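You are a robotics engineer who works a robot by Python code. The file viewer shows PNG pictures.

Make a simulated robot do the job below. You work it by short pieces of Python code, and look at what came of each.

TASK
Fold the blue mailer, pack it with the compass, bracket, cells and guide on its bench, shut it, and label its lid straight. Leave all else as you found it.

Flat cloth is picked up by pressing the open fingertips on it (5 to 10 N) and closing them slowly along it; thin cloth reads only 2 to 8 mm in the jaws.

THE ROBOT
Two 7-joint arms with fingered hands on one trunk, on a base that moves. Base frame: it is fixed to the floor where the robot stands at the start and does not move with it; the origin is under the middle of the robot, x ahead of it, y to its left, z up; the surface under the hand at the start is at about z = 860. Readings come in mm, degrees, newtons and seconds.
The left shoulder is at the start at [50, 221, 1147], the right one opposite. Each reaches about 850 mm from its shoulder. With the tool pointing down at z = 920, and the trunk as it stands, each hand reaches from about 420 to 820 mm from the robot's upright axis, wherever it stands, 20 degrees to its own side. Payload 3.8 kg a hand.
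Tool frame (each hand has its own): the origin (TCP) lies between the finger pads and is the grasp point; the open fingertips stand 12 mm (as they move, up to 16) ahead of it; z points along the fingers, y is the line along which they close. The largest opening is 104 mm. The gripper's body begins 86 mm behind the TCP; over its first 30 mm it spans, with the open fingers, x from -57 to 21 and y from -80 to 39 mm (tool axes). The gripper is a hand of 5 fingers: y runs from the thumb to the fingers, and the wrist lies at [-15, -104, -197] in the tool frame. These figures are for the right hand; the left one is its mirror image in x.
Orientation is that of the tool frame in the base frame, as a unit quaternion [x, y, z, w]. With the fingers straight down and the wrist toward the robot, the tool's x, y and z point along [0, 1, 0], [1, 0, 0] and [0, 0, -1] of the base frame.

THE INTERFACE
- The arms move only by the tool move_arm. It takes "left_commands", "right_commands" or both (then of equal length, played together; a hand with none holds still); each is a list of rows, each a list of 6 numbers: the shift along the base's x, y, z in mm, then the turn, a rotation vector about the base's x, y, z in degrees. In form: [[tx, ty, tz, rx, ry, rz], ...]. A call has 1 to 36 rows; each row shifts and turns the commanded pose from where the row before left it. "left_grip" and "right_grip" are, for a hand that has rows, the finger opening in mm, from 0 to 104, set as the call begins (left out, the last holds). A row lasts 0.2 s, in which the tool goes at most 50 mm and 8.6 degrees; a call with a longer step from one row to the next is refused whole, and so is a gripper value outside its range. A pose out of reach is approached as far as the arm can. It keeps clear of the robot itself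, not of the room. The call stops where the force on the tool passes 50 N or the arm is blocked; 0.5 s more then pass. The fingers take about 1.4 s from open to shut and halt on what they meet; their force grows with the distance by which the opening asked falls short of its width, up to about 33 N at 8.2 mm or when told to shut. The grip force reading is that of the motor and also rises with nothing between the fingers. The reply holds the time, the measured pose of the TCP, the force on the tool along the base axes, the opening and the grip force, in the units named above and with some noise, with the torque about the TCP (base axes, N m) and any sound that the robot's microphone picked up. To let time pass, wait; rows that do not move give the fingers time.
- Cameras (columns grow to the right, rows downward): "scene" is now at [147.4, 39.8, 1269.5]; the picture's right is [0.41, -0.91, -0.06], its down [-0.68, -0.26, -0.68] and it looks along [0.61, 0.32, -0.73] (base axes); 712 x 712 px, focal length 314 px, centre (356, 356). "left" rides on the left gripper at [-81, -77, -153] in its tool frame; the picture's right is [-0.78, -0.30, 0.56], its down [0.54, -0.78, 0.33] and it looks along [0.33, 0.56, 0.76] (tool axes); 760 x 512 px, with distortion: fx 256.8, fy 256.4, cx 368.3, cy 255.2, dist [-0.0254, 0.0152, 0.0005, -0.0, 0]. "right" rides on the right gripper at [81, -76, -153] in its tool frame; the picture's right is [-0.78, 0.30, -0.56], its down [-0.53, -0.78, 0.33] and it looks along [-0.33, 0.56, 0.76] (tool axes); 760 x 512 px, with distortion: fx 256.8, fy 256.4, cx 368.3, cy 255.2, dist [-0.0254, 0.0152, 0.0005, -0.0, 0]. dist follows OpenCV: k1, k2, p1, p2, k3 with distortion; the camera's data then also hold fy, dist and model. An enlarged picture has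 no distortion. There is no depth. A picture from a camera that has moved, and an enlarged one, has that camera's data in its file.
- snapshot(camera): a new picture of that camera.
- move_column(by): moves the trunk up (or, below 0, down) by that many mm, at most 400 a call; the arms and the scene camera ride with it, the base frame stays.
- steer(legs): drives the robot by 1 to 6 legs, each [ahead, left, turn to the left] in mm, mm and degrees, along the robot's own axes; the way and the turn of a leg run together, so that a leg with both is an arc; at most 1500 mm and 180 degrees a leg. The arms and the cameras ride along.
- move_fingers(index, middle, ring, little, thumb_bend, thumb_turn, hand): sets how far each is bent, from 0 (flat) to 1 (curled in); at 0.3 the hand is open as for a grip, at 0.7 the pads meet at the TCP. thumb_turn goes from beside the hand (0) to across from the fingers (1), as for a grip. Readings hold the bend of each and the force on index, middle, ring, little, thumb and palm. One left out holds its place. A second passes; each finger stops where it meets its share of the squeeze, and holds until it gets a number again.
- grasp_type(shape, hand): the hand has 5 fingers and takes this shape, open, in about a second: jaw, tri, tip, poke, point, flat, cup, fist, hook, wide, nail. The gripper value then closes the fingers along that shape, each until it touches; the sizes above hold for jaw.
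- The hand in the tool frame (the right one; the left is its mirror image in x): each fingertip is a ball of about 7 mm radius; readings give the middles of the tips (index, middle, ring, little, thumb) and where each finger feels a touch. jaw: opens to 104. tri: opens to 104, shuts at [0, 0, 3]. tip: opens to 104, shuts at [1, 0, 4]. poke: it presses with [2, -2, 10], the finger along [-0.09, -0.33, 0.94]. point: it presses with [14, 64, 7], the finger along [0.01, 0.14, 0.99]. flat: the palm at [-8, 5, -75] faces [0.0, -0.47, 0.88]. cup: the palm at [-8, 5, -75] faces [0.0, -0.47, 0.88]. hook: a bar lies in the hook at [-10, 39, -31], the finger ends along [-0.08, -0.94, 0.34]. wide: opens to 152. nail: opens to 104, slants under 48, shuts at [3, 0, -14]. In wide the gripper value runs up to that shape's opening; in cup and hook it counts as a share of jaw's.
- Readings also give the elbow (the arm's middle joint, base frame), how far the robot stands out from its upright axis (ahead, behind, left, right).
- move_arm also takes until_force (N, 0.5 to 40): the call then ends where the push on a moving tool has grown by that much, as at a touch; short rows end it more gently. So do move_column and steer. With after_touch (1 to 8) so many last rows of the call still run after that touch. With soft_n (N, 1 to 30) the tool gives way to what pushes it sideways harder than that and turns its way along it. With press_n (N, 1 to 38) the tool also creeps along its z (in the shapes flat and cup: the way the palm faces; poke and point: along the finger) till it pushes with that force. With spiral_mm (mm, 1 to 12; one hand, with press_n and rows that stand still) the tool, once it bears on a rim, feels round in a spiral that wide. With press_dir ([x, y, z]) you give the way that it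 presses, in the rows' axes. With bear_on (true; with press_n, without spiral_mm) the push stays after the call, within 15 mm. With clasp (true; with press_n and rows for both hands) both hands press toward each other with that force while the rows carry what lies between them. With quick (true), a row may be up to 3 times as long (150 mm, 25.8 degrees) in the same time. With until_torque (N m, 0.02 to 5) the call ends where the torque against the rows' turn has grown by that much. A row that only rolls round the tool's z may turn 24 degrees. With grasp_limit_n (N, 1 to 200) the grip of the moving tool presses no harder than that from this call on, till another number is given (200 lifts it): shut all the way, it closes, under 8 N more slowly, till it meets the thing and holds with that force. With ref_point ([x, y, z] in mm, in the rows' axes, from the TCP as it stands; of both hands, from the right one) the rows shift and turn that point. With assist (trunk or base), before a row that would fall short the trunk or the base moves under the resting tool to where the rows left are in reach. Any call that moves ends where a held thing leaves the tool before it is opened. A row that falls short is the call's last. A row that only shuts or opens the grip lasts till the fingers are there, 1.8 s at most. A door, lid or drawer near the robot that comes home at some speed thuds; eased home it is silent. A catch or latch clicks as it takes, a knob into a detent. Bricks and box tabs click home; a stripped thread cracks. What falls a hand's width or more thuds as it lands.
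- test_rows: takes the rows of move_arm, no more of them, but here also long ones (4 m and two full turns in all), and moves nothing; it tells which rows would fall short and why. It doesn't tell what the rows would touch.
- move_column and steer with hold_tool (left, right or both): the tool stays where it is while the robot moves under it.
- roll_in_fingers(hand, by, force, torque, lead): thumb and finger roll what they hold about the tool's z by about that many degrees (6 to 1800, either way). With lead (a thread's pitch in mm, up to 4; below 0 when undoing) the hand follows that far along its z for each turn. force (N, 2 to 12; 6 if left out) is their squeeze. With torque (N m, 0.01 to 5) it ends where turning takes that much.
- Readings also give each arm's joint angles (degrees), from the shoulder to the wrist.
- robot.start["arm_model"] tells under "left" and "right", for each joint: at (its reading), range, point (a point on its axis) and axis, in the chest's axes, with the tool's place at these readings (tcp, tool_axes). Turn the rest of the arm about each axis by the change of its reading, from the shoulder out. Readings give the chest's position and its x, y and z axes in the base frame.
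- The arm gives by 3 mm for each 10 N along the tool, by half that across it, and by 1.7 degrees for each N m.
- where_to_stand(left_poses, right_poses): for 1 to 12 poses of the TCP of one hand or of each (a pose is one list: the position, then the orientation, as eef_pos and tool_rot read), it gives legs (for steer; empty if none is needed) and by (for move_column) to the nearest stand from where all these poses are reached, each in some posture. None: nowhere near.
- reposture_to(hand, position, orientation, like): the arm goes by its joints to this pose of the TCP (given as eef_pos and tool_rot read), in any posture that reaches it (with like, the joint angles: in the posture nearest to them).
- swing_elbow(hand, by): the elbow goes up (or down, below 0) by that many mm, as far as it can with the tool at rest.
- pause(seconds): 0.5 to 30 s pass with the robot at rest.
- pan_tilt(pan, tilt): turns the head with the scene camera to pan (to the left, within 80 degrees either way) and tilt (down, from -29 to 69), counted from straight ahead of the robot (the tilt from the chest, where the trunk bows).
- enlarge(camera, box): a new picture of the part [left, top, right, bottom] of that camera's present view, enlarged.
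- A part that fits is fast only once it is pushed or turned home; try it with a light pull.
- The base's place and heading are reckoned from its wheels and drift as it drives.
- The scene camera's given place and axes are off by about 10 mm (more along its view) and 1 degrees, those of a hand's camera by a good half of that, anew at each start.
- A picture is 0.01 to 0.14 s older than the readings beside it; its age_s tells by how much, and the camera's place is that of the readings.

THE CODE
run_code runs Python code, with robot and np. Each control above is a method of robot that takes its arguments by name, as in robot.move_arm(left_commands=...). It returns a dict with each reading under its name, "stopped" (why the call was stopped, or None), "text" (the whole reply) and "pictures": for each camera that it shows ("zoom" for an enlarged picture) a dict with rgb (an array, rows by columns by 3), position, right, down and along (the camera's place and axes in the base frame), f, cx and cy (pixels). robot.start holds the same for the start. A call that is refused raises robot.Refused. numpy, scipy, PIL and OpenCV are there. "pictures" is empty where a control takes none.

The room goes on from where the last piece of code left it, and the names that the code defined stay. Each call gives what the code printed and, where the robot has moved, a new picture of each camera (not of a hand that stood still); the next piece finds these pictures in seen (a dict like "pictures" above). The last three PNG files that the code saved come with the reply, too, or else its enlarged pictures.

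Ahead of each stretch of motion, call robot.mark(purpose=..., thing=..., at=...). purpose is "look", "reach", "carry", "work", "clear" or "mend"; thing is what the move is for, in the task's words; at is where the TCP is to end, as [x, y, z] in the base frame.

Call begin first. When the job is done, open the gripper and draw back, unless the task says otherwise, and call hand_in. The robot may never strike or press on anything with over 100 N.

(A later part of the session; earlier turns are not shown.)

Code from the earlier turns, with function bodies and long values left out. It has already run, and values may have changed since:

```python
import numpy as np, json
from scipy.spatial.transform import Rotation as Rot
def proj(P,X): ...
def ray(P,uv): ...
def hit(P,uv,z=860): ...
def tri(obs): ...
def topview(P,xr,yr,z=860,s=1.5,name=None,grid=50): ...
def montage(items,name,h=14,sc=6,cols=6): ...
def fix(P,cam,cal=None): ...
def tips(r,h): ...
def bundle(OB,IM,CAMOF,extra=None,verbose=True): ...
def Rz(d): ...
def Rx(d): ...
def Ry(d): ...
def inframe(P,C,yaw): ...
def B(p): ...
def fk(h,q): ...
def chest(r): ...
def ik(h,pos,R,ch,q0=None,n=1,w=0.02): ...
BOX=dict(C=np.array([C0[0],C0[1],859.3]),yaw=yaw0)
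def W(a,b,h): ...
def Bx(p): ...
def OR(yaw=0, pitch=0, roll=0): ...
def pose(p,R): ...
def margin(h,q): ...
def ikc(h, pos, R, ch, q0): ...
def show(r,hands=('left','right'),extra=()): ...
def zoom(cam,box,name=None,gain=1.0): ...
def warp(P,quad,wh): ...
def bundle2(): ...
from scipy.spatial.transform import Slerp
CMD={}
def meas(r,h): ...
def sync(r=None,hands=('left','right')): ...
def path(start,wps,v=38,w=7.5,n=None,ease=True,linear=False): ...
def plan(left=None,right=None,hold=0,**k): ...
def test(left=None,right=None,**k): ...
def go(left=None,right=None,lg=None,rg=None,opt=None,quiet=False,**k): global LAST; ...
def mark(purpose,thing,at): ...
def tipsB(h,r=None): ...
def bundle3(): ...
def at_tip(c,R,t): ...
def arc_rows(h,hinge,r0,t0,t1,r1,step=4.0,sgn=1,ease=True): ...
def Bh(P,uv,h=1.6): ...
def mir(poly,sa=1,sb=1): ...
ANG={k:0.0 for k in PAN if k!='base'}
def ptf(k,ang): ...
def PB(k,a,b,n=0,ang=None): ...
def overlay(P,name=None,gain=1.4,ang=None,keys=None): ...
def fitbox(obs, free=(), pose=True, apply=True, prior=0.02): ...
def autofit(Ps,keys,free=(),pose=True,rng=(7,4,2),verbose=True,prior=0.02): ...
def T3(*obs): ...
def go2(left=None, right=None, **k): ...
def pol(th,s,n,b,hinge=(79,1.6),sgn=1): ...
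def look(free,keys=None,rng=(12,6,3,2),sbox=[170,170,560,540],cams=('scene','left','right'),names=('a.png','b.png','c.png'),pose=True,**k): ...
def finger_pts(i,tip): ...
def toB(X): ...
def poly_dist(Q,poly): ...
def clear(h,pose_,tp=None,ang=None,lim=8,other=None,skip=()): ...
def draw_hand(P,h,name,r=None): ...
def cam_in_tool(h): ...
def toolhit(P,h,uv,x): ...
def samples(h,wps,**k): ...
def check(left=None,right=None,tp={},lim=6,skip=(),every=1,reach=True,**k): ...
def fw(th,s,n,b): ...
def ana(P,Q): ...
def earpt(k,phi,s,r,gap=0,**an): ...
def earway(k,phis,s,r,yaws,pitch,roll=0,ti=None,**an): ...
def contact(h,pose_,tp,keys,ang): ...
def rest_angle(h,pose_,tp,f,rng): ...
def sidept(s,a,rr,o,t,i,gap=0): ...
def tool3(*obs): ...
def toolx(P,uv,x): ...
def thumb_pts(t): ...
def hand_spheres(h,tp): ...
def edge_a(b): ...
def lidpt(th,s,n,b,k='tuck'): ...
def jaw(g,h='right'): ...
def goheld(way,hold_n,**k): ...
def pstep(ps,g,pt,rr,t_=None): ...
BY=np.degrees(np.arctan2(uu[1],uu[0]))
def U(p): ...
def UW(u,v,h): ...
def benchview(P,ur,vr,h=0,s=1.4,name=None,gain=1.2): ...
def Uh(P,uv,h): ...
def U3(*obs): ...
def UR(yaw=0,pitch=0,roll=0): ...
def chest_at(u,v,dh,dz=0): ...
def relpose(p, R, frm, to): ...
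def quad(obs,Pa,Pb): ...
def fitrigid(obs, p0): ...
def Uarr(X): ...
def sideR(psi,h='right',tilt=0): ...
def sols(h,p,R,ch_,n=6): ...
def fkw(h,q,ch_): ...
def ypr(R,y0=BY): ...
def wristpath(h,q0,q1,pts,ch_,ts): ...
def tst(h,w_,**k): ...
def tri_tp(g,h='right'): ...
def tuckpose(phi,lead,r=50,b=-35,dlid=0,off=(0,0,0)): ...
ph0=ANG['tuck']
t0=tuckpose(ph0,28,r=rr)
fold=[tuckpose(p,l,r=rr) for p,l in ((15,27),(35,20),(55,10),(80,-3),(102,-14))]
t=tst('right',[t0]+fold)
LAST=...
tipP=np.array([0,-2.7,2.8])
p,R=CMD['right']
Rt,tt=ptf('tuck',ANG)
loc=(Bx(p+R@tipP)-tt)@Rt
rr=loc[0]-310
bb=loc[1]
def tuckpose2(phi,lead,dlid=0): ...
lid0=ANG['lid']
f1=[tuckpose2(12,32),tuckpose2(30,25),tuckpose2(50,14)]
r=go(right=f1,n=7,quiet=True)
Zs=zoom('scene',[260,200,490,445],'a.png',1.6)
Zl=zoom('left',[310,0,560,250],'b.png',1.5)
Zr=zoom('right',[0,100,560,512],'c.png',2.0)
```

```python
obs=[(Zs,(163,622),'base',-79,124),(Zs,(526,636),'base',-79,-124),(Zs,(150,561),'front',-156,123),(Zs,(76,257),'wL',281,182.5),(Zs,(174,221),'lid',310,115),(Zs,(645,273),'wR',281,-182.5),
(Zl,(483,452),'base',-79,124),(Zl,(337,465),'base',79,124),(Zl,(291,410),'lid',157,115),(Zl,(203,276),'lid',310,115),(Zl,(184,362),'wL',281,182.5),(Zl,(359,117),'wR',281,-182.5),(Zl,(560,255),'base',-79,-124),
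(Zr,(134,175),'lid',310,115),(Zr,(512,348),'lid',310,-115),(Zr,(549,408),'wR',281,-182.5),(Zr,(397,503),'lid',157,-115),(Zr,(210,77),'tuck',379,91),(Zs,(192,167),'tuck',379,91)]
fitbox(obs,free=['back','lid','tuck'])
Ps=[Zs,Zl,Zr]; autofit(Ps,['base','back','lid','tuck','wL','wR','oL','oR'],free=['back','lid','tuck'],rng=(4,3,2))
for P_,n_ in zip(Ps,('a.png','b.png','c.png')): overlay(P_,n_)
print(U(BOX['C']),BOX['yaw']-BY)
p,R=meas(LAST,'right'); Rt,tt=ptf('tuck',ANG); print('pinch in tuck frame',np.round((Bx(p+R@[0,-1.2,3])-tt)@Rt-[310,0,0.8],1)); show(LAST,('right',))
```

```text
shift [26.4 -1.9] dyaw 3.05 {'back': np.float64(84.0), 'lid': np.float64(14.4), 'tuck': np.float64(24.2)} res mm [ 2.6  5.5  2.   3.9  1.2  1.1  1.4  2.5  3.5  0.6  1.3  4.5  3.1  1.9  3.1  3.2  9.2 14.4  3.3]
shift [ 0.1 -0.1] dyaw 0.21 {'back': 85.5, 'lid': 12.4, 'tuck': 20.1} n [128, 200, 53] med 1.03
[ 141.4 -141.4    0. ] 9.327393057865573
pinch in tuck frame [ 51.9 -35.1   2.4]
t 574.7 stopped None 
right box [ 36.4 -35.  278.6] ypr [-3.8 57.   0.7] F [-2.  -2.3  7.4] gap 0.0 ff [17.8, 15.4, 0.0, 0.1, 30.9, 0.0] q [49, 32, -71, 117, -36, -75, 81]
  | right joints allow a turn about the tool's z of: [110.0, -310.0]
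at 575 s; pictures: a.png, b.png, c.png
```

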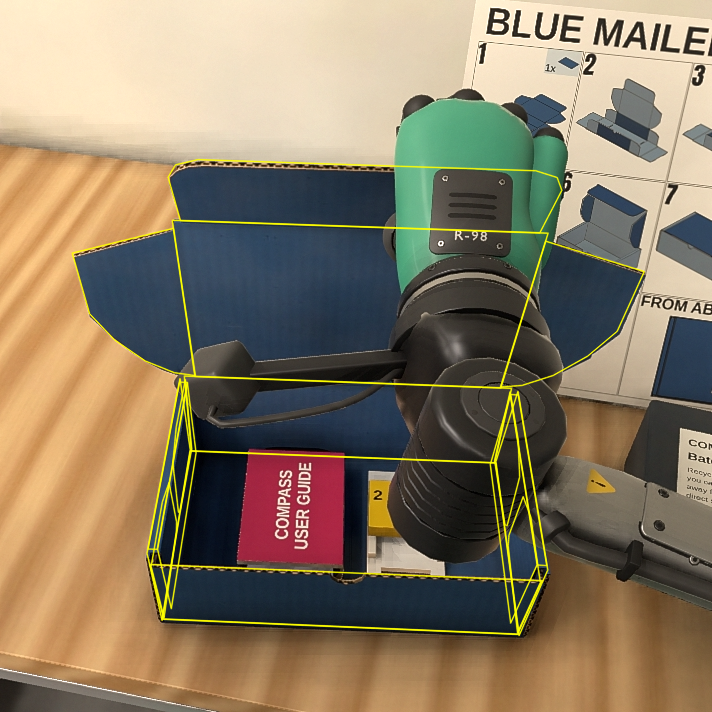

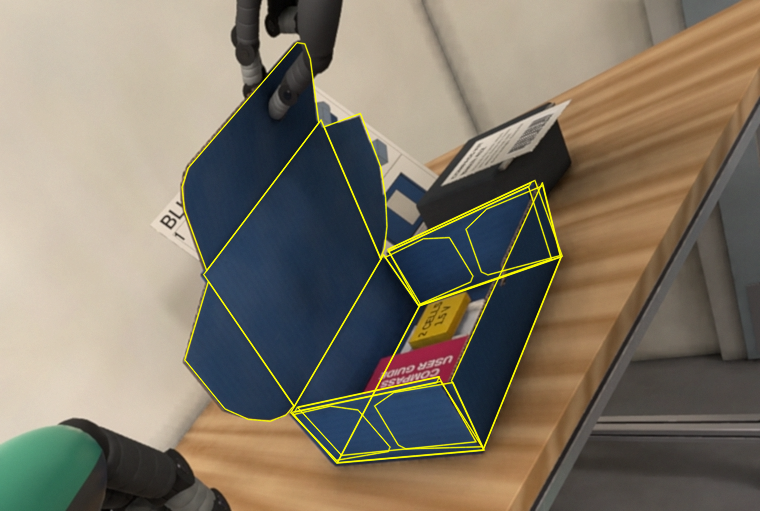

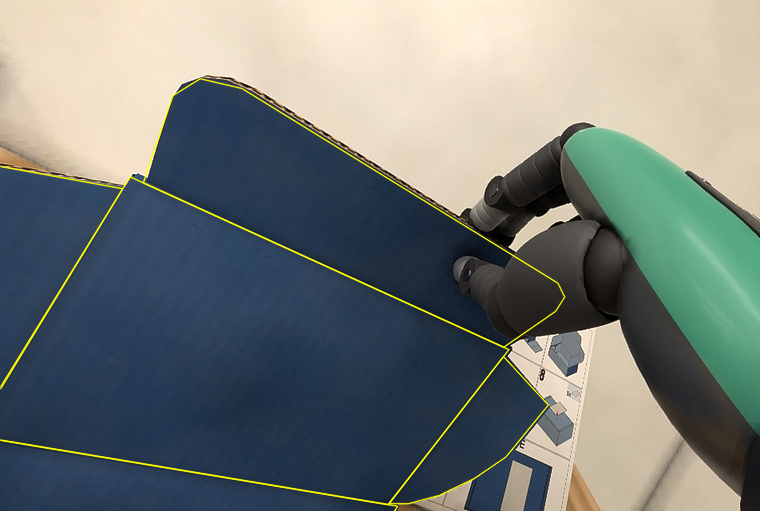

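```python
tipP=np.array([0,-1.2,3.0]); pm,Rm=meas(LAST,'right'); P0=Bx(pm+Rm@tipP)
def tkP(lid,phi):
    a=dict(ANG); a['tuck']=phi; a['lid']=lid; return PB('tuck',310+51.9,-35.1,-0.8,a)
dP=P0-tkP(ANG['lid'],ANG['tuck']); print(dP)
def tk(lid,phi,pitch,dz=-1.0): return at_tip(tkP(lid,phi)+dP*[0.5,1,1]+[0,-0.7,dz],OR(-1.5,pitch,0),tipP)
f2=[tk(5,22,56),tk(-2,27,54),tk(-4,40,58),tk(-5,58,63)]
print([np.round(Bx(p),1) for p,_ in [CMD['right']]+f2]); print(tst('right',f2+[tk(-5,80,70),tk(-5,100,78)]))
r=go(right=f2,n=8,quiet=True); show(r,('right',)); print(r['right_moment'],r['right_fingertips'])
ANG['tuck']=58; ANG['lid']=-5
Ps=look(['back','lid','tuck'],keys=['base','back','lid','tuck','wL','wR','oL','oR'],sbox=[260,200,490,445],names=('a.png','b.png','c.png'))
```

```text
[-2.13 -0.   -1.14]
[array([ 37.8, -35.2, 274. ]), array([ 61.8, -35.8, 281.1]), array([ 82.2, -35.8, 280.9]), array([ 78.3, -35.8, 275.8]), array([ 68.8, -35.7, 265.5])]
(5, 'OK')
t 576.8 stopped None 
right box [ 68.5 -34.6 269.8] ypr [-1.9 63.2  0.4] F [-1.2 -1.5  9.9] gap 0.0 ff [14.9, 17.8, 0.0, 0.0, 27.3, 0.1] q [49, 31, -72, 108, -45, -68, 89]
  | right joints allow a turn about the tool's z of: [120.0, -120.0]
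[-0.05, -0.02, 0.0] [[8.7, 3.7, 3.9], [-9.6, 5.0, 3.7], [-25.2, -3.8, -66.9], [-36.3, -5.2, -70.6], [-0.1, -7.3, 0.6]]
shift [10.4 -2.2] dyaw 3.17 {'back': 85.1, 'lid': 2.5, 'tuck': 47.7} n [137, 195, 43] med 1.1
at 577 s; pictures: scene, right, a.png, b.png, c.png
```

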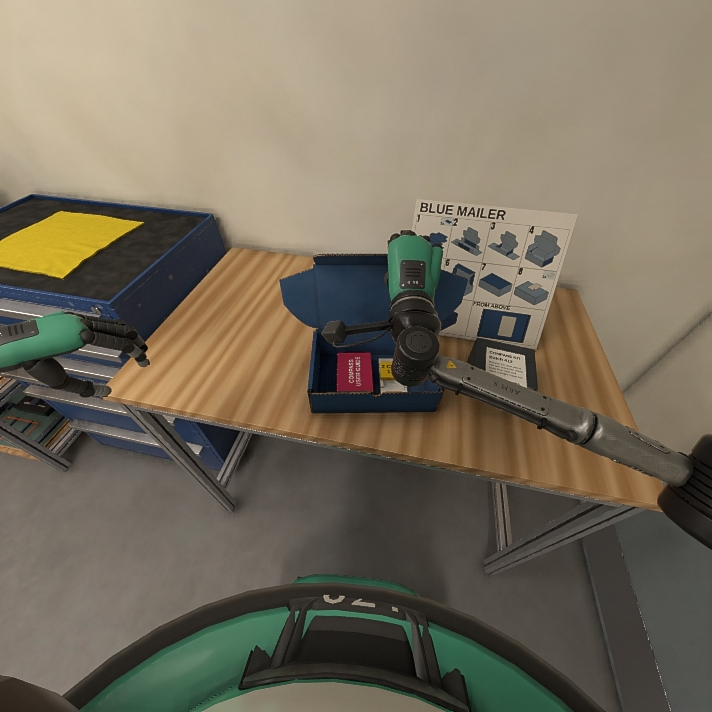

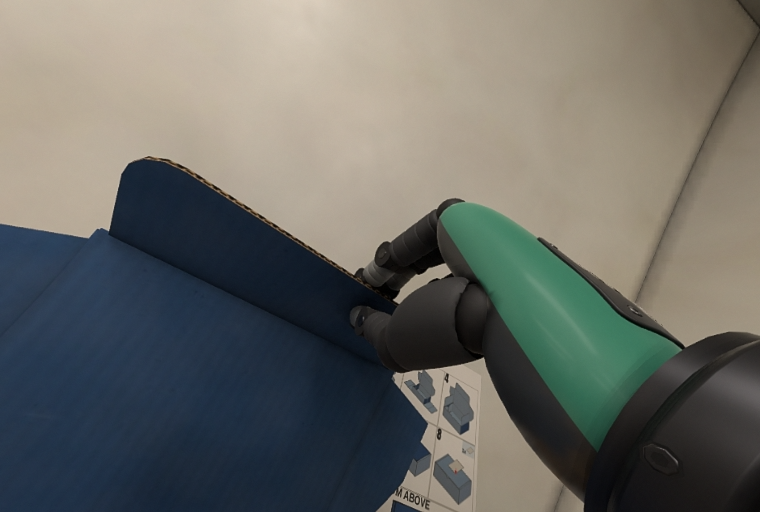

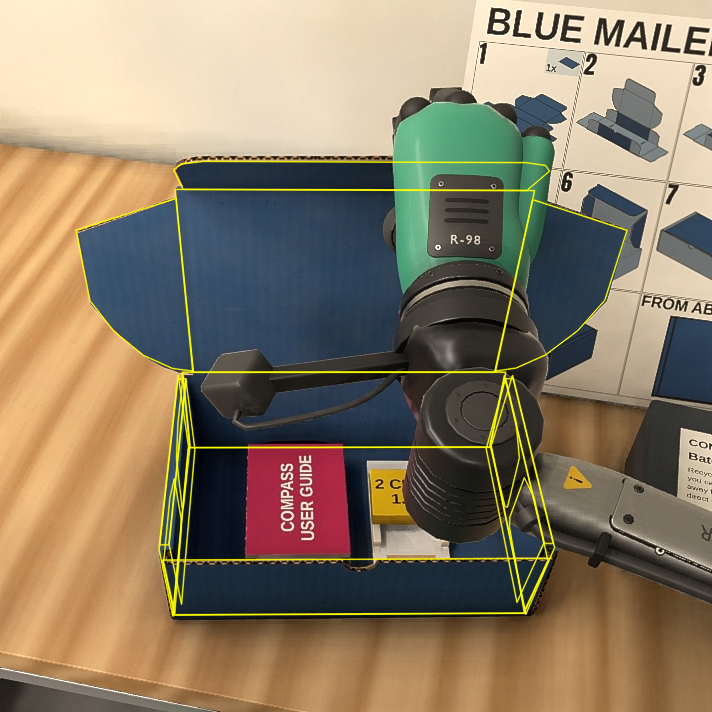

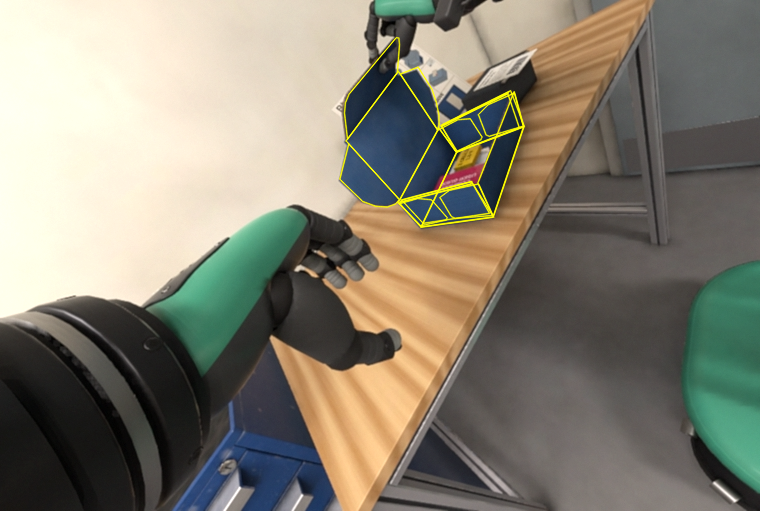

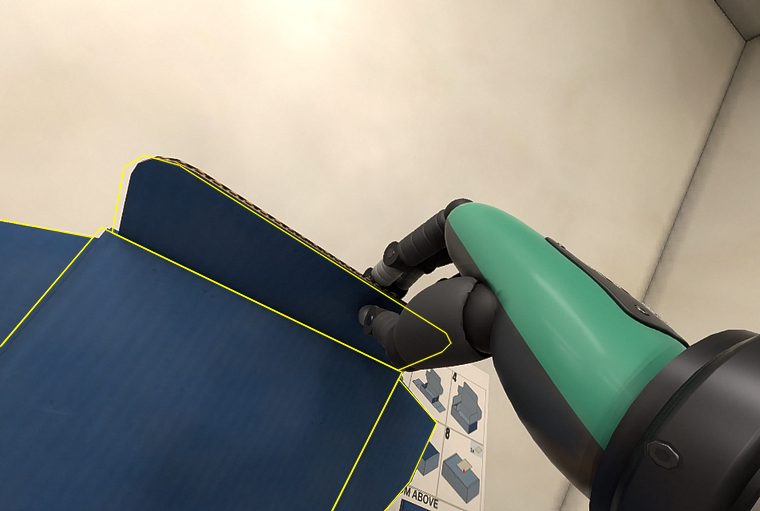

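```python
pm,Rm=meas(LAST,'right'); P0=Bx(pm+Rm@tipP); Rt,tt=ptf('tuck',ANG); loc=(P0-tt)@Rt-[310,0,0.8]; print(np.round(loc,1))
def tkP(lid,phi):
    a=dict(ANG); a['tuck']=phi; a['lid']=lid; return PB('tuck',310+loc[0],loc[1],-0.8+loc[2],a)
def tk(lid,phi,pitch,dz=-2.5): return at_tip(tkP(lid,phi)+[0,-1.0,dz],OR(-4,pitch,0),tipP)
f3=[tk(-1,64,72),tk(-3,82,82),tk(-3,101,92,-2)]
print([np.round(Bx(p),1) for p,_ in [CMD['right']]+f3]); t=tst('right',f3); print(t)
if t[1]=='OK':
    r=go(right=f3,n=7,quiet=True); show(r,('right',)); print(r['right_moment'],r['right_fingertips'])
    ANG['tuck']=99; ANG['lid']=-2
    Ps=look(['back','lid','tuck'],keys=['base','back','lid','tuck','wL','wR','oL','oR'],sbox=[260,200,490,445],names=('a.png','b.png','c.png'))
```

```text
[ 48.8 -35.8  -0.4]
[array([ 56.5, -36.8, 265.5]), array([ 58.2, -36.6, 257.9]), array([ 57.4, -36.6, 244.5]), array([ 55. , -36.6, 228.5])]
(5, 'OK')
t 578.7 stopped None 
right box [ 53.8 -35.7 231.3] ypr [ 174.4   87.8 -178.4] F [-1.   1.1  5.3] gap 0.0 ff [16.4, 15.9, 0.1, 0.0, 26.9, 0.0] q [45, 23, -81, 82, -88, -77, 123]
  | right joints allow a turn about the tool's z of: [100.0, -300.0]
[-0.02, -0.11, 0.04] [[8.3, 2.6, 4.1], [-8.6, 2.6, 2.9], [-25.2, -3.8, -66.9], [-36.3, -5.2, -70.6], [0.2, -8.1, 2.4]]
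shift [ 0.9 -0.3] dyaw 0.55 {'back': 83.3, 'lid': -1.4, 'tuck': 98.9} n [181, 181, 41] med 0.77
at 579 s; pictures: scene, right, a.png, b.png, c.png
```

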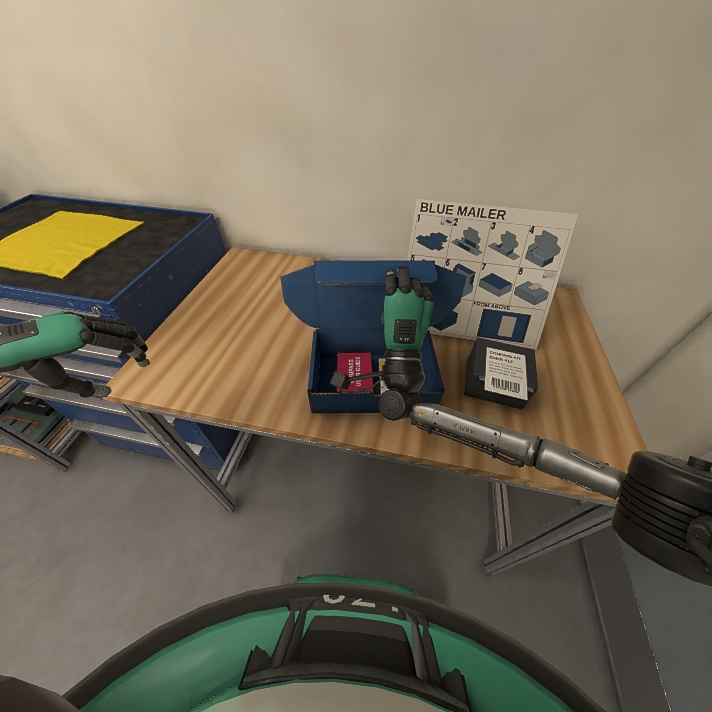

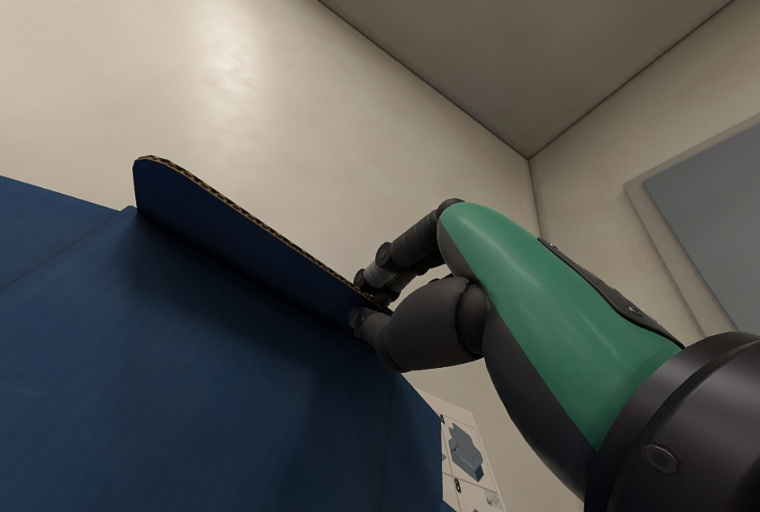

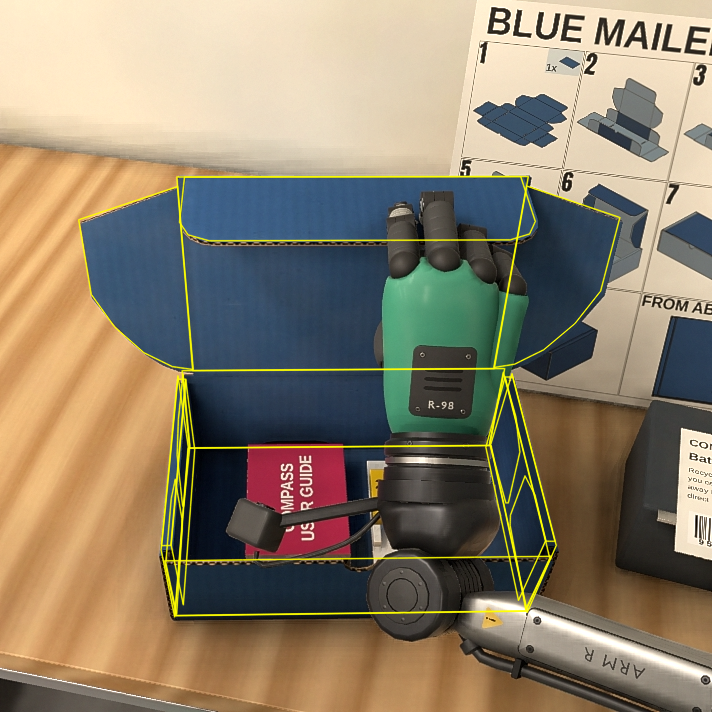

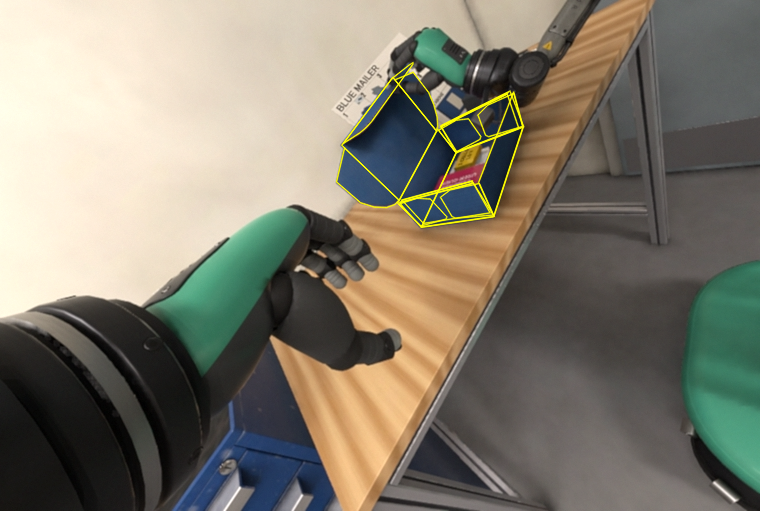

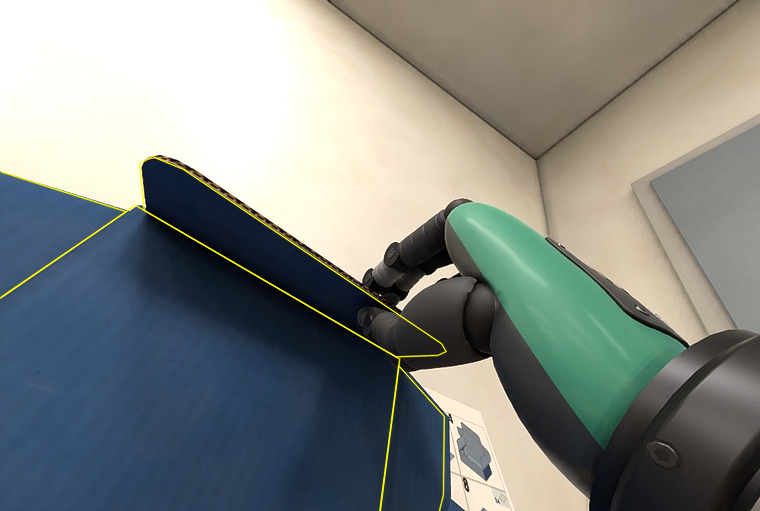

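```python
print(U(BOX['C']),BOX['yaw']-BY)
def wingpose(h,phi,lam,nu,s=112,r=48,back=None,lid=None,tip=(0,-1.5,3.0),off=(0,0,0)):
    a=dict(ANG); k='wR' if h=='right' else 'wL'; sg=-1 if h=='right' else 1; a[k]=phi
    if back is not None: a['back']=back
    if lid is not None: a['lid']=lid
    Rw,tw=ptf(k,a); P=Rw@np.array([157+s,sg*(114.5+r),0.8])+tw
    es=Rw[:,0]; er=sg*Rw[:,1]; n=-Rw[:,2]
    c,si=np.cos(np.radians(nu)),np.sin(np.radians(nu)); z0=-(c*er+si*es)
    cl,sl=np.cos(np.radians(lam)),np.sin(np.radians(lam))
    z=cl*z0+sl*n; y=cl*n-sl*z0; R=Rz(BOX['yaw'])@np.stack([np.cross(y,z),y,z],1)
    return (W(*(P+np.array(off)))-R@np.array(tip),R)
A0=dict(ANG); A0.update(tuck=53,back=85,lid=-3)
def angs(phi,lid): a=dict(A0); a.update(wL=phi,wR=phi,lid=lid); return a
stages=[(0,28,15,-3,40),(0,28,15,-3,0),(20,25,15,-3,0),(50,8,15,-3,0),(75,-10,15,-3,0),(96,-23,15,-3,0),(96,-23,32,15,0),(96,-23,50,38,0),(96,-23,50,38,36)]
qR=np.array(LAST['right_joint angles'])
for phi,lam,nu,lid,g in stages:
    pR=wingpose('right',phi,lam,nu,back=85,lid=lid); pL=wingpose('left',phi,lam,nu,back=85,lid=lid)
    c=clear('right',pR,tri_tp(g),ang=angs(phi,lid),lim=9,other=(pL,tri_tp(g,'left')))
    print(phi,lam,nu,lid,g,np.round(Bx(pR[0])),'wrist',np.round(Bx(pR[0]+pR[1]@[-15,-104,-197])),c)
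    print('    R',sols('right',*pR,chest(LAST),n=4),'L',sols('left',*pL,chest(LAST),n=4))
```

```text
[ 153. -142.    0.] 13.052531779693778
0 28 15 -3 40 [ 102. -166.  191.] wrist [ -78. -290.  234.] []
    R [([60, 53, -78, 83, 69, 2, 83], 61), ([47, 49, -58, 83, -89, 7, -129], 43), ([27, 31, -22, 83, 74, -27, 42], 54)] L [([74, 61, -100, 101, 147, 26, 16], 17), ([11, 24, -8, 101, -142, 30, -111], 22), ([12, 28, -11, 101, 36, -28, 74], 43)]
0 28 15 -3 0 [ 102. -166.  191.] wrist [ -78. -290.  234.] ['wR:thT -3', 'wR:idxT -0', 'wR:midT -0']
    R [([60, 53, -78, 83, 69, 2, 83], 61), ([47, 49, -58, 83, -89, 7, -129], 43), ([27, 31, -22, 83, 74, -27, 42], 54)] L [([74, 61, -100, 101, 147, 26, 16], 17), ([11, 24, -8, 101, -142, 30, -111], 22), ([12, 28, -11, 101, 36, -28, 74], 43)]
20 25 15 -3 0 [  85. -163.  193.] wrist [-123. -228.  243.] ['wR:thT -3', 'wR:midT 0', 'wR:idxT 0']
    R [([14, 14, -7, 100, -157, 35, -109], 7), ([16, 22, -14, 100, 19, -32, 84], 44)] L [([6, 16, -11, 111, -7, -40, 101], 33)]
50 8 15 -3 0 [  64. -149.  196.] wrist [-150. -163.  259.] ['wR:thT -3', 'wR:midT 1', 'wR:idxT 1']
    R [([12, 14, -16, 109, -10, -47, 106], 35)] L [([7, 12, -20, 115, 150, 58, -60], 14), ([6, 10, -19, 115, -30, -57, 118], 29)]
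75 -10 15 -3 0 [  54. -130.  198.] wrist [-158. -118.  268.] ['wR:thT -3', 'wR:midT 0', 'wR:idxT 0']
    R [([12, 10, -21, 111, 158, 57, -64], 6), ([12, 10, -21, 111, -22, -57, 117], 33)] L [([8, 5, -24, 114, 140, 67, -54], 24), ([8, 6, -25, 114, -39, -68, 127], 29)]
96 -23 15 -3 0 [  52. -113.  198.] wrist [-155.  -71.  270.] ['wR:thT -3', 'wR:midT -1', 'wR:idxT -1']
    R [([13, 4, -25, 108, 145, 65, -54], 19), ([14, 6, -27, 108, -34, -66, 128], 29)] L [([12, 1, -29, 109, 131, 76, -44], 24), ([12, 2, -30, 109, -48, -77, 136], 25)]
96 -23 32 15 0 [  17. -113.  182.] wrist [-191.  -73.  252.] ['wR:thT -3', 'wR:midT -1', 'wR:idxT -1']
    R [([6, 7, -26, 114, 143, 63, -50], 21), ([5, 6, -26, 114, -37, -63, 129], 29)] L [([5, 3, -31, 114, 128, 75, -40], 26), ([5, 2, -31, 114, -53, -74, 139], 25)]
96 -23 50 38 0 [ -18. -113.  148.] wrist [-232.  -78.  200.] ['wR:thT -3', 'wR:midT -1', 'wR:idxT -1']
    R [([-2, 14, -29, 116, 135, 56, -35], 28), ([-7, 5, -23, 116, -47, -49, 137], 28)] L [([-3, 7, -35, 114, 120, 69, -27], 30), ([-6, 3, -32, 114, -63, -65, 151], 21)]
96 -23 50 38 36 [ -18. -113.  148.] wrist [-232.  -78.  200.] []
    R [([-2, 14, -29, 116, 135, 56, -35], 28), ([-7, 5, -23, 116, -47, -49, 137], 28)] L [([-3, 7, -35, 114, 120, 69, -27], 30), ([-6, 3, -32, 114, -63, -65, 151], 21)]
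at 579 s; pictures: none, as the robot has not moved
```

```python
def tst2(left=None,right=None,**k):
    a=plan(left,right,**k); n=len(list(a.values())[0])
    if n>36:
        f=int(np.ceil(n/36)); b={}
        for key,rows in a.items():
            rows=np.array(rows); out=[]
            for i in range(0,n,f):
                Rr=Rot.identity()
                for x in rows[i:i+f]: Rr=Rot.from_rotvec(np.radians(x[3:]))*Rr
                out.append([*rows[i:i+f,:3].sum(0),*np.degrees(Rr.as_rotvec())])
            b[key]=np.round(out,3).tolist()
        a=b
    t=robot.test_rows(**a)['text']; L=[l for l in t.split('\n') if 'fingertips at' not in l]
    return n,('OK' if t.startswith('every') else ' | '.join(L)[:600])
kw=dict(back=85,lid=-3)
def preW(h,off=(-12,0,0)): return wingpose(h,0,28,15,r=92,off=off,**kw)
Rt_=CMD['right'][1]
relR=[(W(28,-42,250),OR(-2,84,0)),(W(-8,-70,258),OR(5,78,0))]
def blend(R1,R2,t): return Slerp([0,1],Rot.from_matrix([R1,R2]))(t).as_matrix()
appR=relR+[(W(15,-175,225),blend(relR[-1][1],preW('right')[1],0.6)),preW('right')]
appL=[(W(-40,300,195),blend(CMD['left'][1],preW('left')[1],0.55)),preW('left')]
seq=[(0,28,15,-3),(20,25,15,-3),(50,8,15,-3),(75,-10,15,-3),(96,-23,15,-3),(96,-23,32,15),(96,-23,50,38)]
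def wway(h): return [wingpose(h,p,l,n_,back=85,lid=ld) for p,l,n_,ld in seq]
print(np.round(Bx(CMD['left'][0])))
print('R',tst2(right=appR),tst2(right=appR+wway('right')))
print('L',tst2(left=appL),tst2(left=appL+wway('left')))
```

```text
[-128.  379.  191.]
R (16, 'OK') (27, 'OK')
L (14, 'left hand would fall short: row 9, 10, 11, 12, 13, 14 (row 9: joint 3, 5 at its end (1 is at the shoulder); short by 24.0 mm and 7.0 degrees; another posture of the arm reaches the last pose; with assist the robot looks for a place from which the rows are in reach)') (25, 'left hand would fall short: row 9, 10, 11, 12, 13, 14, 15, 20, 21, 22, 23, 24 (row 9: joint 3, 5 at its end (1 is at the shoulder); short by 22.0 mm and 6.0 degrees; another posture of the arm reaches the last pose; with assist the robot looks for a place from which the rows are in reach)')
at 579 s; pictures: scene
```

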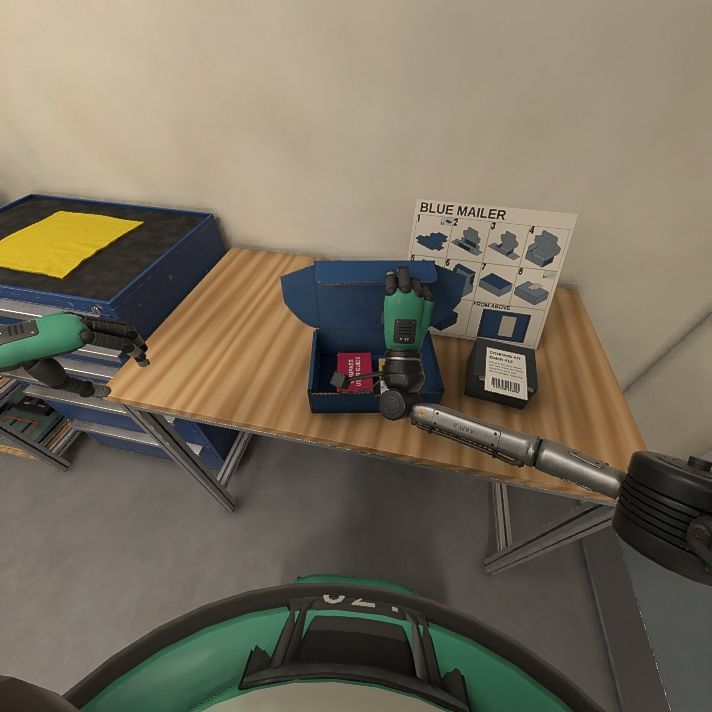

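```python
qL=np.array(LAST['left_joint angles']); ch=chest(LAST)
e,qT,m=ikc('left',*preW('left'),ch,np.array([12,28,-11,101,36,-28,74.])); print(e,qT,m)
for t in np.linspace(0,1,9):
    q=qL+(qT-qL)*t; p,R=fkw('left',q,ch); el=ch[0]+ch[1]@fk('left',q)[2][3]; print(round(t,2),np.round(Bx(p)),ypr(R,BOX['yaw']),np.round(q),'elbow',np.round(U(el)))
R_0=CMD['left'][1]; R_1=preW('left')[1]
for nm,w_ in {'pos first':[(W(-30,250,190),blend(R_0,R_1,0.1)),(W(50,225,190),blend(R_0,R_1,0.5))],
 'in first':[(W(-60,220,170),blend(R_0,R_1,0.0)),(W(40,215,185),blend(R_0,R_1,0.4))],
 'yaw0':[(W(-50,280,190),OR(-15,20,0)),(W(40,225,190),OR(-10,40,-30))],
 'pitch':[(W(-50,300,190),OR(-35,55,0)),(W(40,235,190),OR(-30,65,-20))],
 'fwd':[(W(0,340,190),OR(-30,20,0)),(W(70,260,190),blend(R_0,R_1,0.5))]}.items():
    print(nm,tst2(left=w_+[preW('left')]+wway('left'))[1][:150])
```

```text
0.0 [  7.  33.  -6. 103.  47. -27.  67.] 41
0.0 [-128.  380.  192.] [-51.  20.  -0.] [ 51. 114. -76. 120. 164. -32. -91.] elbow [-470.  288.  495.]
0.12 [-107.  333.  178.] [-51.  17.  -6.] [ 46. 104. -67. 118. 149. -31. -71.] elbow [-428.  305.  469.]
0.25 [-84. 284. 169.] [-49.  16. -11.] [ 40.  94. -59. 116. 135. -31. -51.] elbow [-390.  313.  434.]
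0.38 [-59. 237. 169.] [-43.  17. -17.] [ 35.  84. -50. 114. 120. -30. -32.] elbow [-359.  311.  394.]
0.5 [-31. 195. 176.] [-34.  18. -25.] [ 29.  74. -41. 112. 106. -30. -12.] elbow [-336.  300.  349.]
0.62 [ -0. 167. 189.] [-21.  19. -36.] [ 24.  64. -32. 110.  91. -29.   8.] elbow [-323.  281.  304.]
0.75 [ 33. 157. 202.] [ -5.  17. -49.] [ 18.  53. -24. 107.  76. -28.  28.] elbow [-319.  255.  260.]
0.88 [ 65. 172. 206.] [ 11.  11. -62.] [ 13.  43. -15. 105.  62. -28.  47.] elbow [-324.  221.  220.]
1.0 [ 90. 212. 194.] [ 27.   0. -73.] [  7.  33.  -6. 103.  47. -27.  67.] elbow [-336.  181.  186.]
pos first OK
in first OK
yaw0 OK
pitch left hand would fall short: row 5, 6, 7, 8, 9, 10, 23, 30, 31 (row 5: joint 3, 5 at its end (1 is at the shoulder); short by 6.0 mm and 2.0 degrees; a
fwd OK
at 579 s; pictures: scene
```

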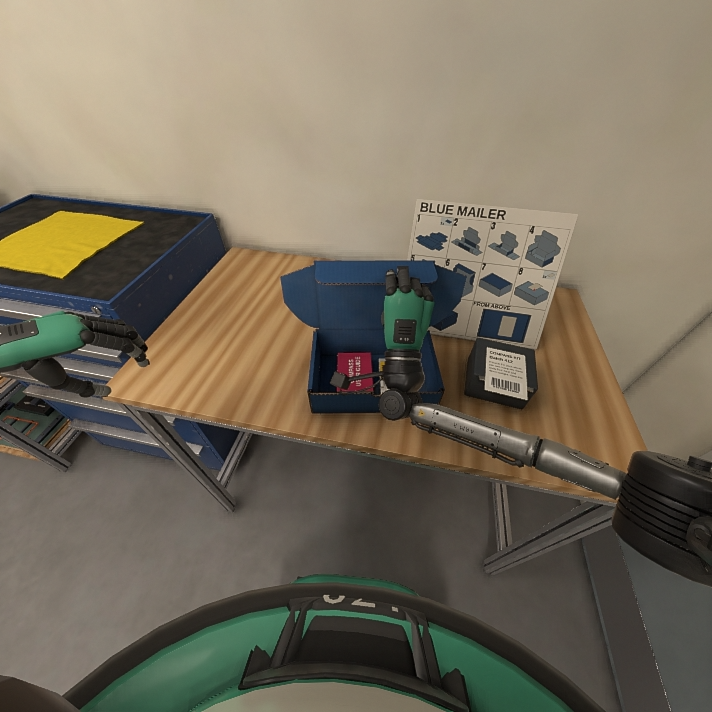

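```python
appL=[(W(-30,255,190),blend(R_0,R_1,0.1)),(W(45,230,190),blend(R_0,R_1,0.5)),preW('left')]
t=tst2(left=appL,right=appR); print(t); print(tst2(left=appL+wway('left'),right=appR+wway('right')))
check(left=appL,right=appR,tp={'right':tri_tp(44),'left':tri_tp(44,'left')},reach=False,lim=10,skip=('tuck',))
if t[1]=='OK':
    mark('clear','blue mailer',relR[-1][0])
    r=go(right=[(W(53,-36,240),OR(-3,88,0))],rg=44,n=2,hold=1,quiet=True); show(r,('right',))
    mark('reach','blue mailer',wingpose('right',0,28,15,**kw)[0])
    r=robot.grasp_type(shape='tri',hand='left'); LAST=r
    r=go2(left=appL,right=appR,lg=44,opt=dict(grasp_limit_n=200))
    ANG['tuck']=55
    Ps=look(['back','lid','tuck','wL','wR'],keys=['base','back','lid','tuck','wL','wR','oL','oR'],sbox=[240,200,510,445],names=('a.png','b.png','c.png'))
```

```text
(17, 'OK')
(29, 'OK')
t 579.9 stopped None 
right box [ 53.8 -36.9 237.9] ypr [ 1.8 87.6 -4.8] F [-0.  -0.1  0.1] gap 41.5 ff [0.3, 0.0, 0.1, 0.0, 0.1, 0.0] q [45, 27, -80, 88, -84, -73, 119]
  | right joints allow a turn about the tool's z of: [110.0, -310.0]
t 585.6 stopped None 
left box [ 89.5 209.2 190.2] ypr [ 27.   -0.2 -72.8] F [ 0.2 -0.4  0.1] gap 41.9 ff [0.1, 0.0, 0.0, 0.1, 0.0, 0.0] q [57, 69, -81, 103, 146, 18, 11]
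right box [  89.5 -211.3  188.6] ypr [-26.6  -0.2  72.9] F [-0.8 -0.8  0.8] gap 43.9 ff [0.0, 0.0, 0.1, 0.0, 0.1, 0.0] q [54, 56, -70, 82, -14, 7, 164]
  | left joints allow a turn about the tool's z of: [0.0, -10.0]
  | right joints allow a turn about the tool's z of: [30.0, -70.0]
shift [-4.1 -0.4] dyaw 0.35 {'back': 80.9, 'lid': 2.2, 'tuck': 58.2, 'wL': 3.0, 'wR': 13.1} n [168, 89, 49] med 0.83
at 586 s; pictures: scene, right, left, a.png, b.png, c.png
```

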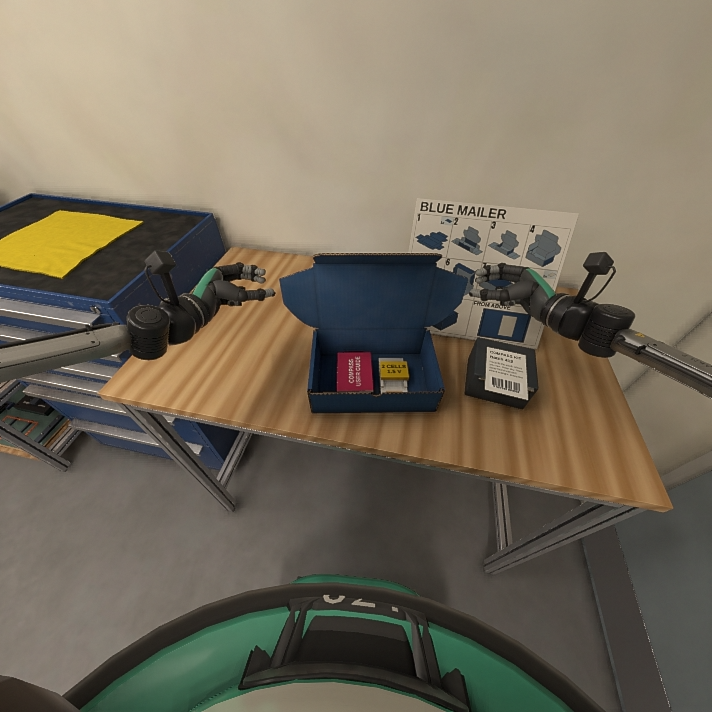

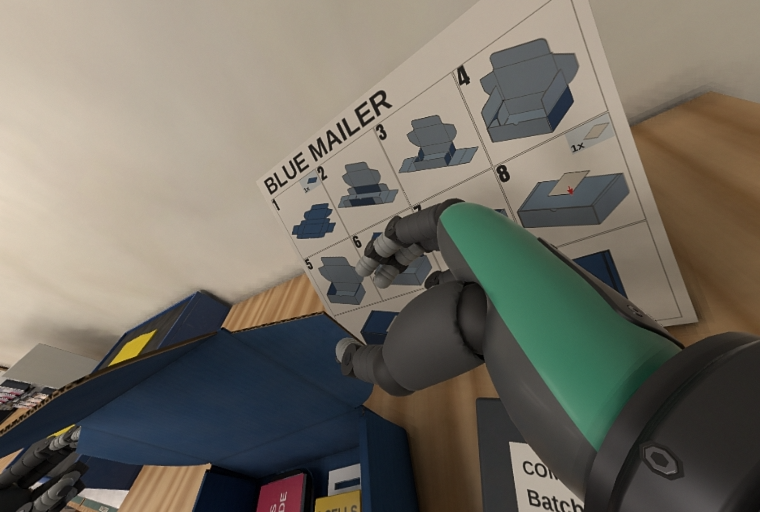

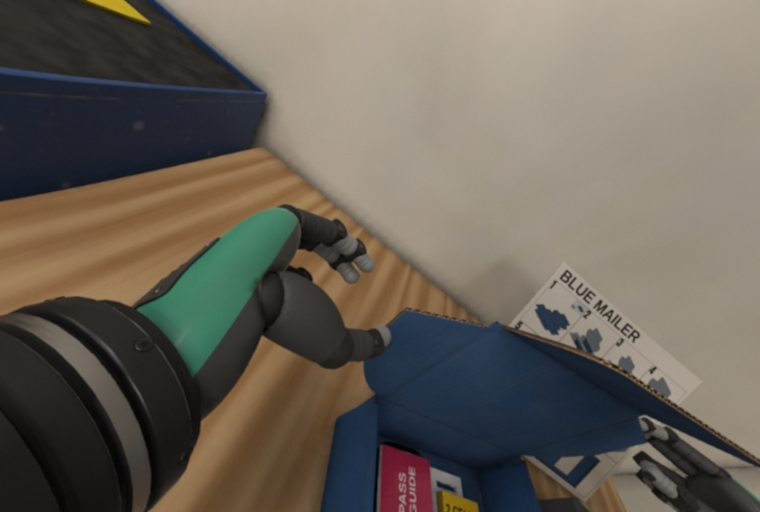

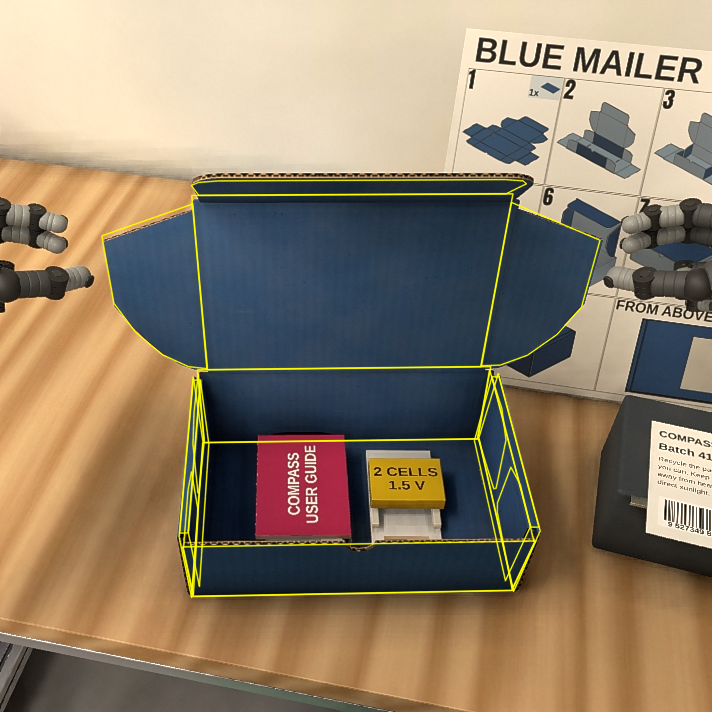

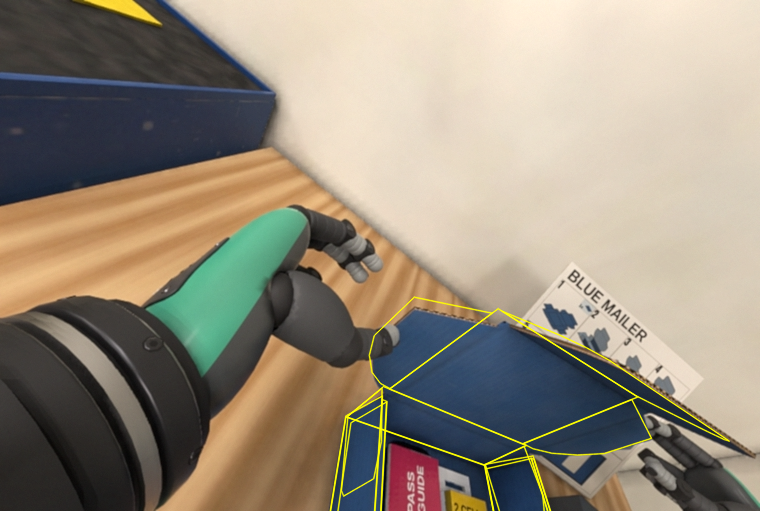

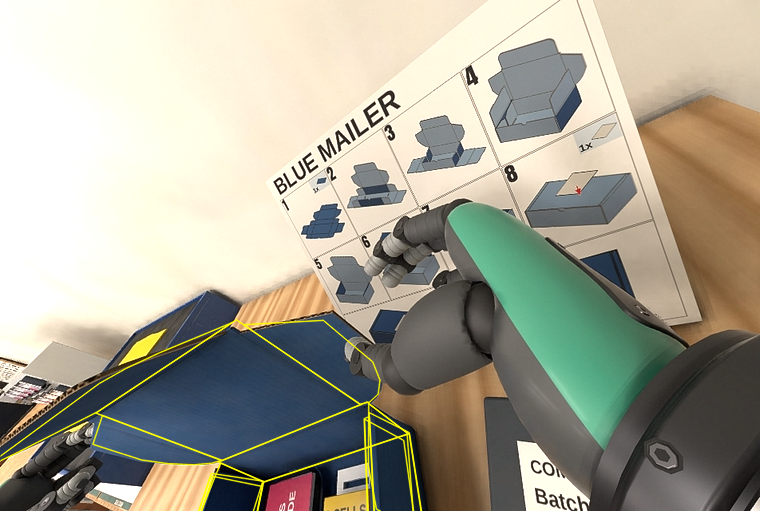

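```python
Zs=zoom('scene',[260,220,490,440],'a.png',1.7)
Zl=zoom('left',[310,250,760,512],'b.png',1.9)
Zr=zoom('right',[0,250,450,512],'c.png',1.9)
```

```text
at 586 s; pictures: a.png, b.png, c.png
```

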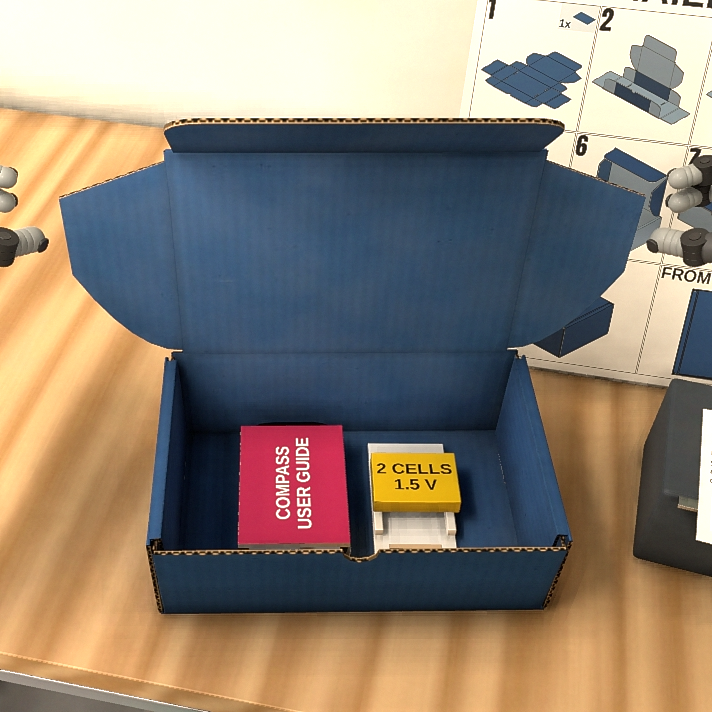

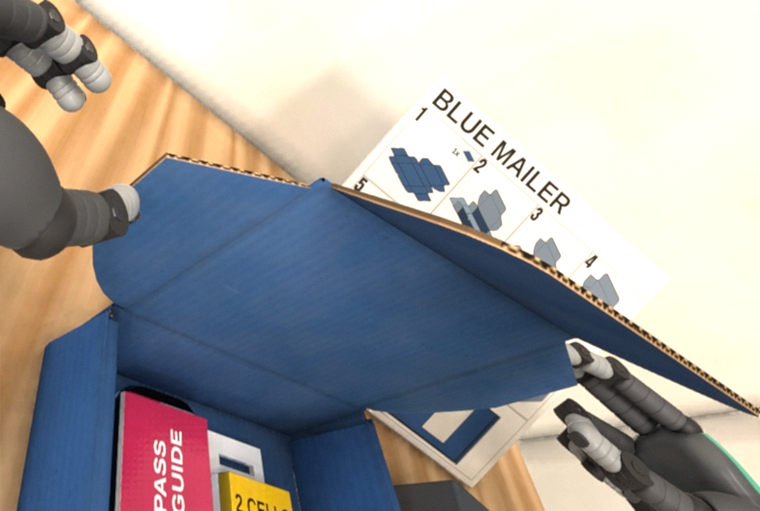

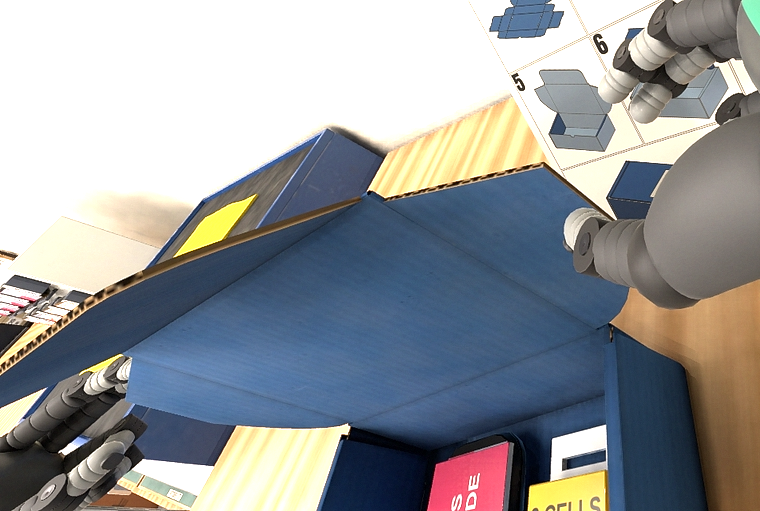

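```python
def T3b(*o):
    X,e=tri([(fix(P_,P_['cam']),uv) for P_,uv in o]); return np.round(Bx(X),1),np.round(e,1)
print('wL corner',T3b((Zs,(60,199)),(Zl,(168,157))),T3b((Zs,(60,199)),(Zr,(127,401))))
print('wR corner',T3b((Zs,(645,199)),(Zr,(544,165))),T3b((Zs,(645,199)),(Zl,(577,384))))
print('lid TL',T3b((Zs,(163,151)),(Zl,(323,179))),'TR',T3b((Zs,(548,153)),(Zr,(369,192))))
print('hinge L',T3b((Zs,(181,350)),(Zl,(122,308)),(Zr,(350,425))),'R',T3b((Zs,(509,349)),(Zr,(599,328)),(Zl,(367,407))))
print('side wall rear top outer L',T3b((Zs,(165,361)),(Zl,(108,308))),'R',T3b((Zs,(526,358)),(Zr,(615,326))))
print('front bottom',np.round(Bh(Zs,(162,612),0),1),np.round(Bh(Zs,(545,609),0),1),'front top',np.round(Bh(Zs,(153,553),78),1),np.round(Bh(Zs,(567,549),78),1))
print('side tops front', [np.round(Bh(Zs,uv,83),1).tolist() for uv in [(147,540),(161,538),(556,535),(569,536),(165,361),(176,359),(516,357),(526,358)]])
```

```text
wL corner (array([ 93.7, 180. , 201.6]), array([1.3, 1.3])) (array([ 97.9, 180.6, 201. ]), array([0.6, 0.6]))
wR corner (array([  97.6, -185.4,  198.8]), array([1.1, 1.1])) (array([  90.8, -182.7,  201.9]), array([0.3, 0.3]))
lid TL (array([ 97.2, 114.1, 232.5]), array([1.2, 1.2])) TR (array([  99.6, -117.7,  231.4]), array([1.5, 1.5]))
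hinge L (array([ 87.1, 114.6,  79.7]), array([1.4, 3.1, 1.8])) R (array([  85. , -120.3,   81. ]), array([2.5, 2.5, 2.8]))
side wall rear top outer L (array([ 80.7, 125.5,  78. ]), array([0.6, 0.6])) R (array([  85.6, -130.3,   74.4]), array([2.3, 2.3]))
front bottom [-75.6 125.1   0. ] [ -78.8 -127.2    0. ] front top [-83.2 122.8  78. ] [ -85.4 -123.2   78. ]
side tops front [[-77.3, 126.2, 83.0], [-76.0, 118.1, 83.0], [-78.6, -116.9, 83.0], [-79.5, -124.6, 83.0], [74.8, 125.0, 83.0], [76.6, 117.5, 83.0], [74.7, -120.5, 83.0], [73.6, -127.4, 83.0]]
at 586 s; pictures: none, as the robot has not moved
```

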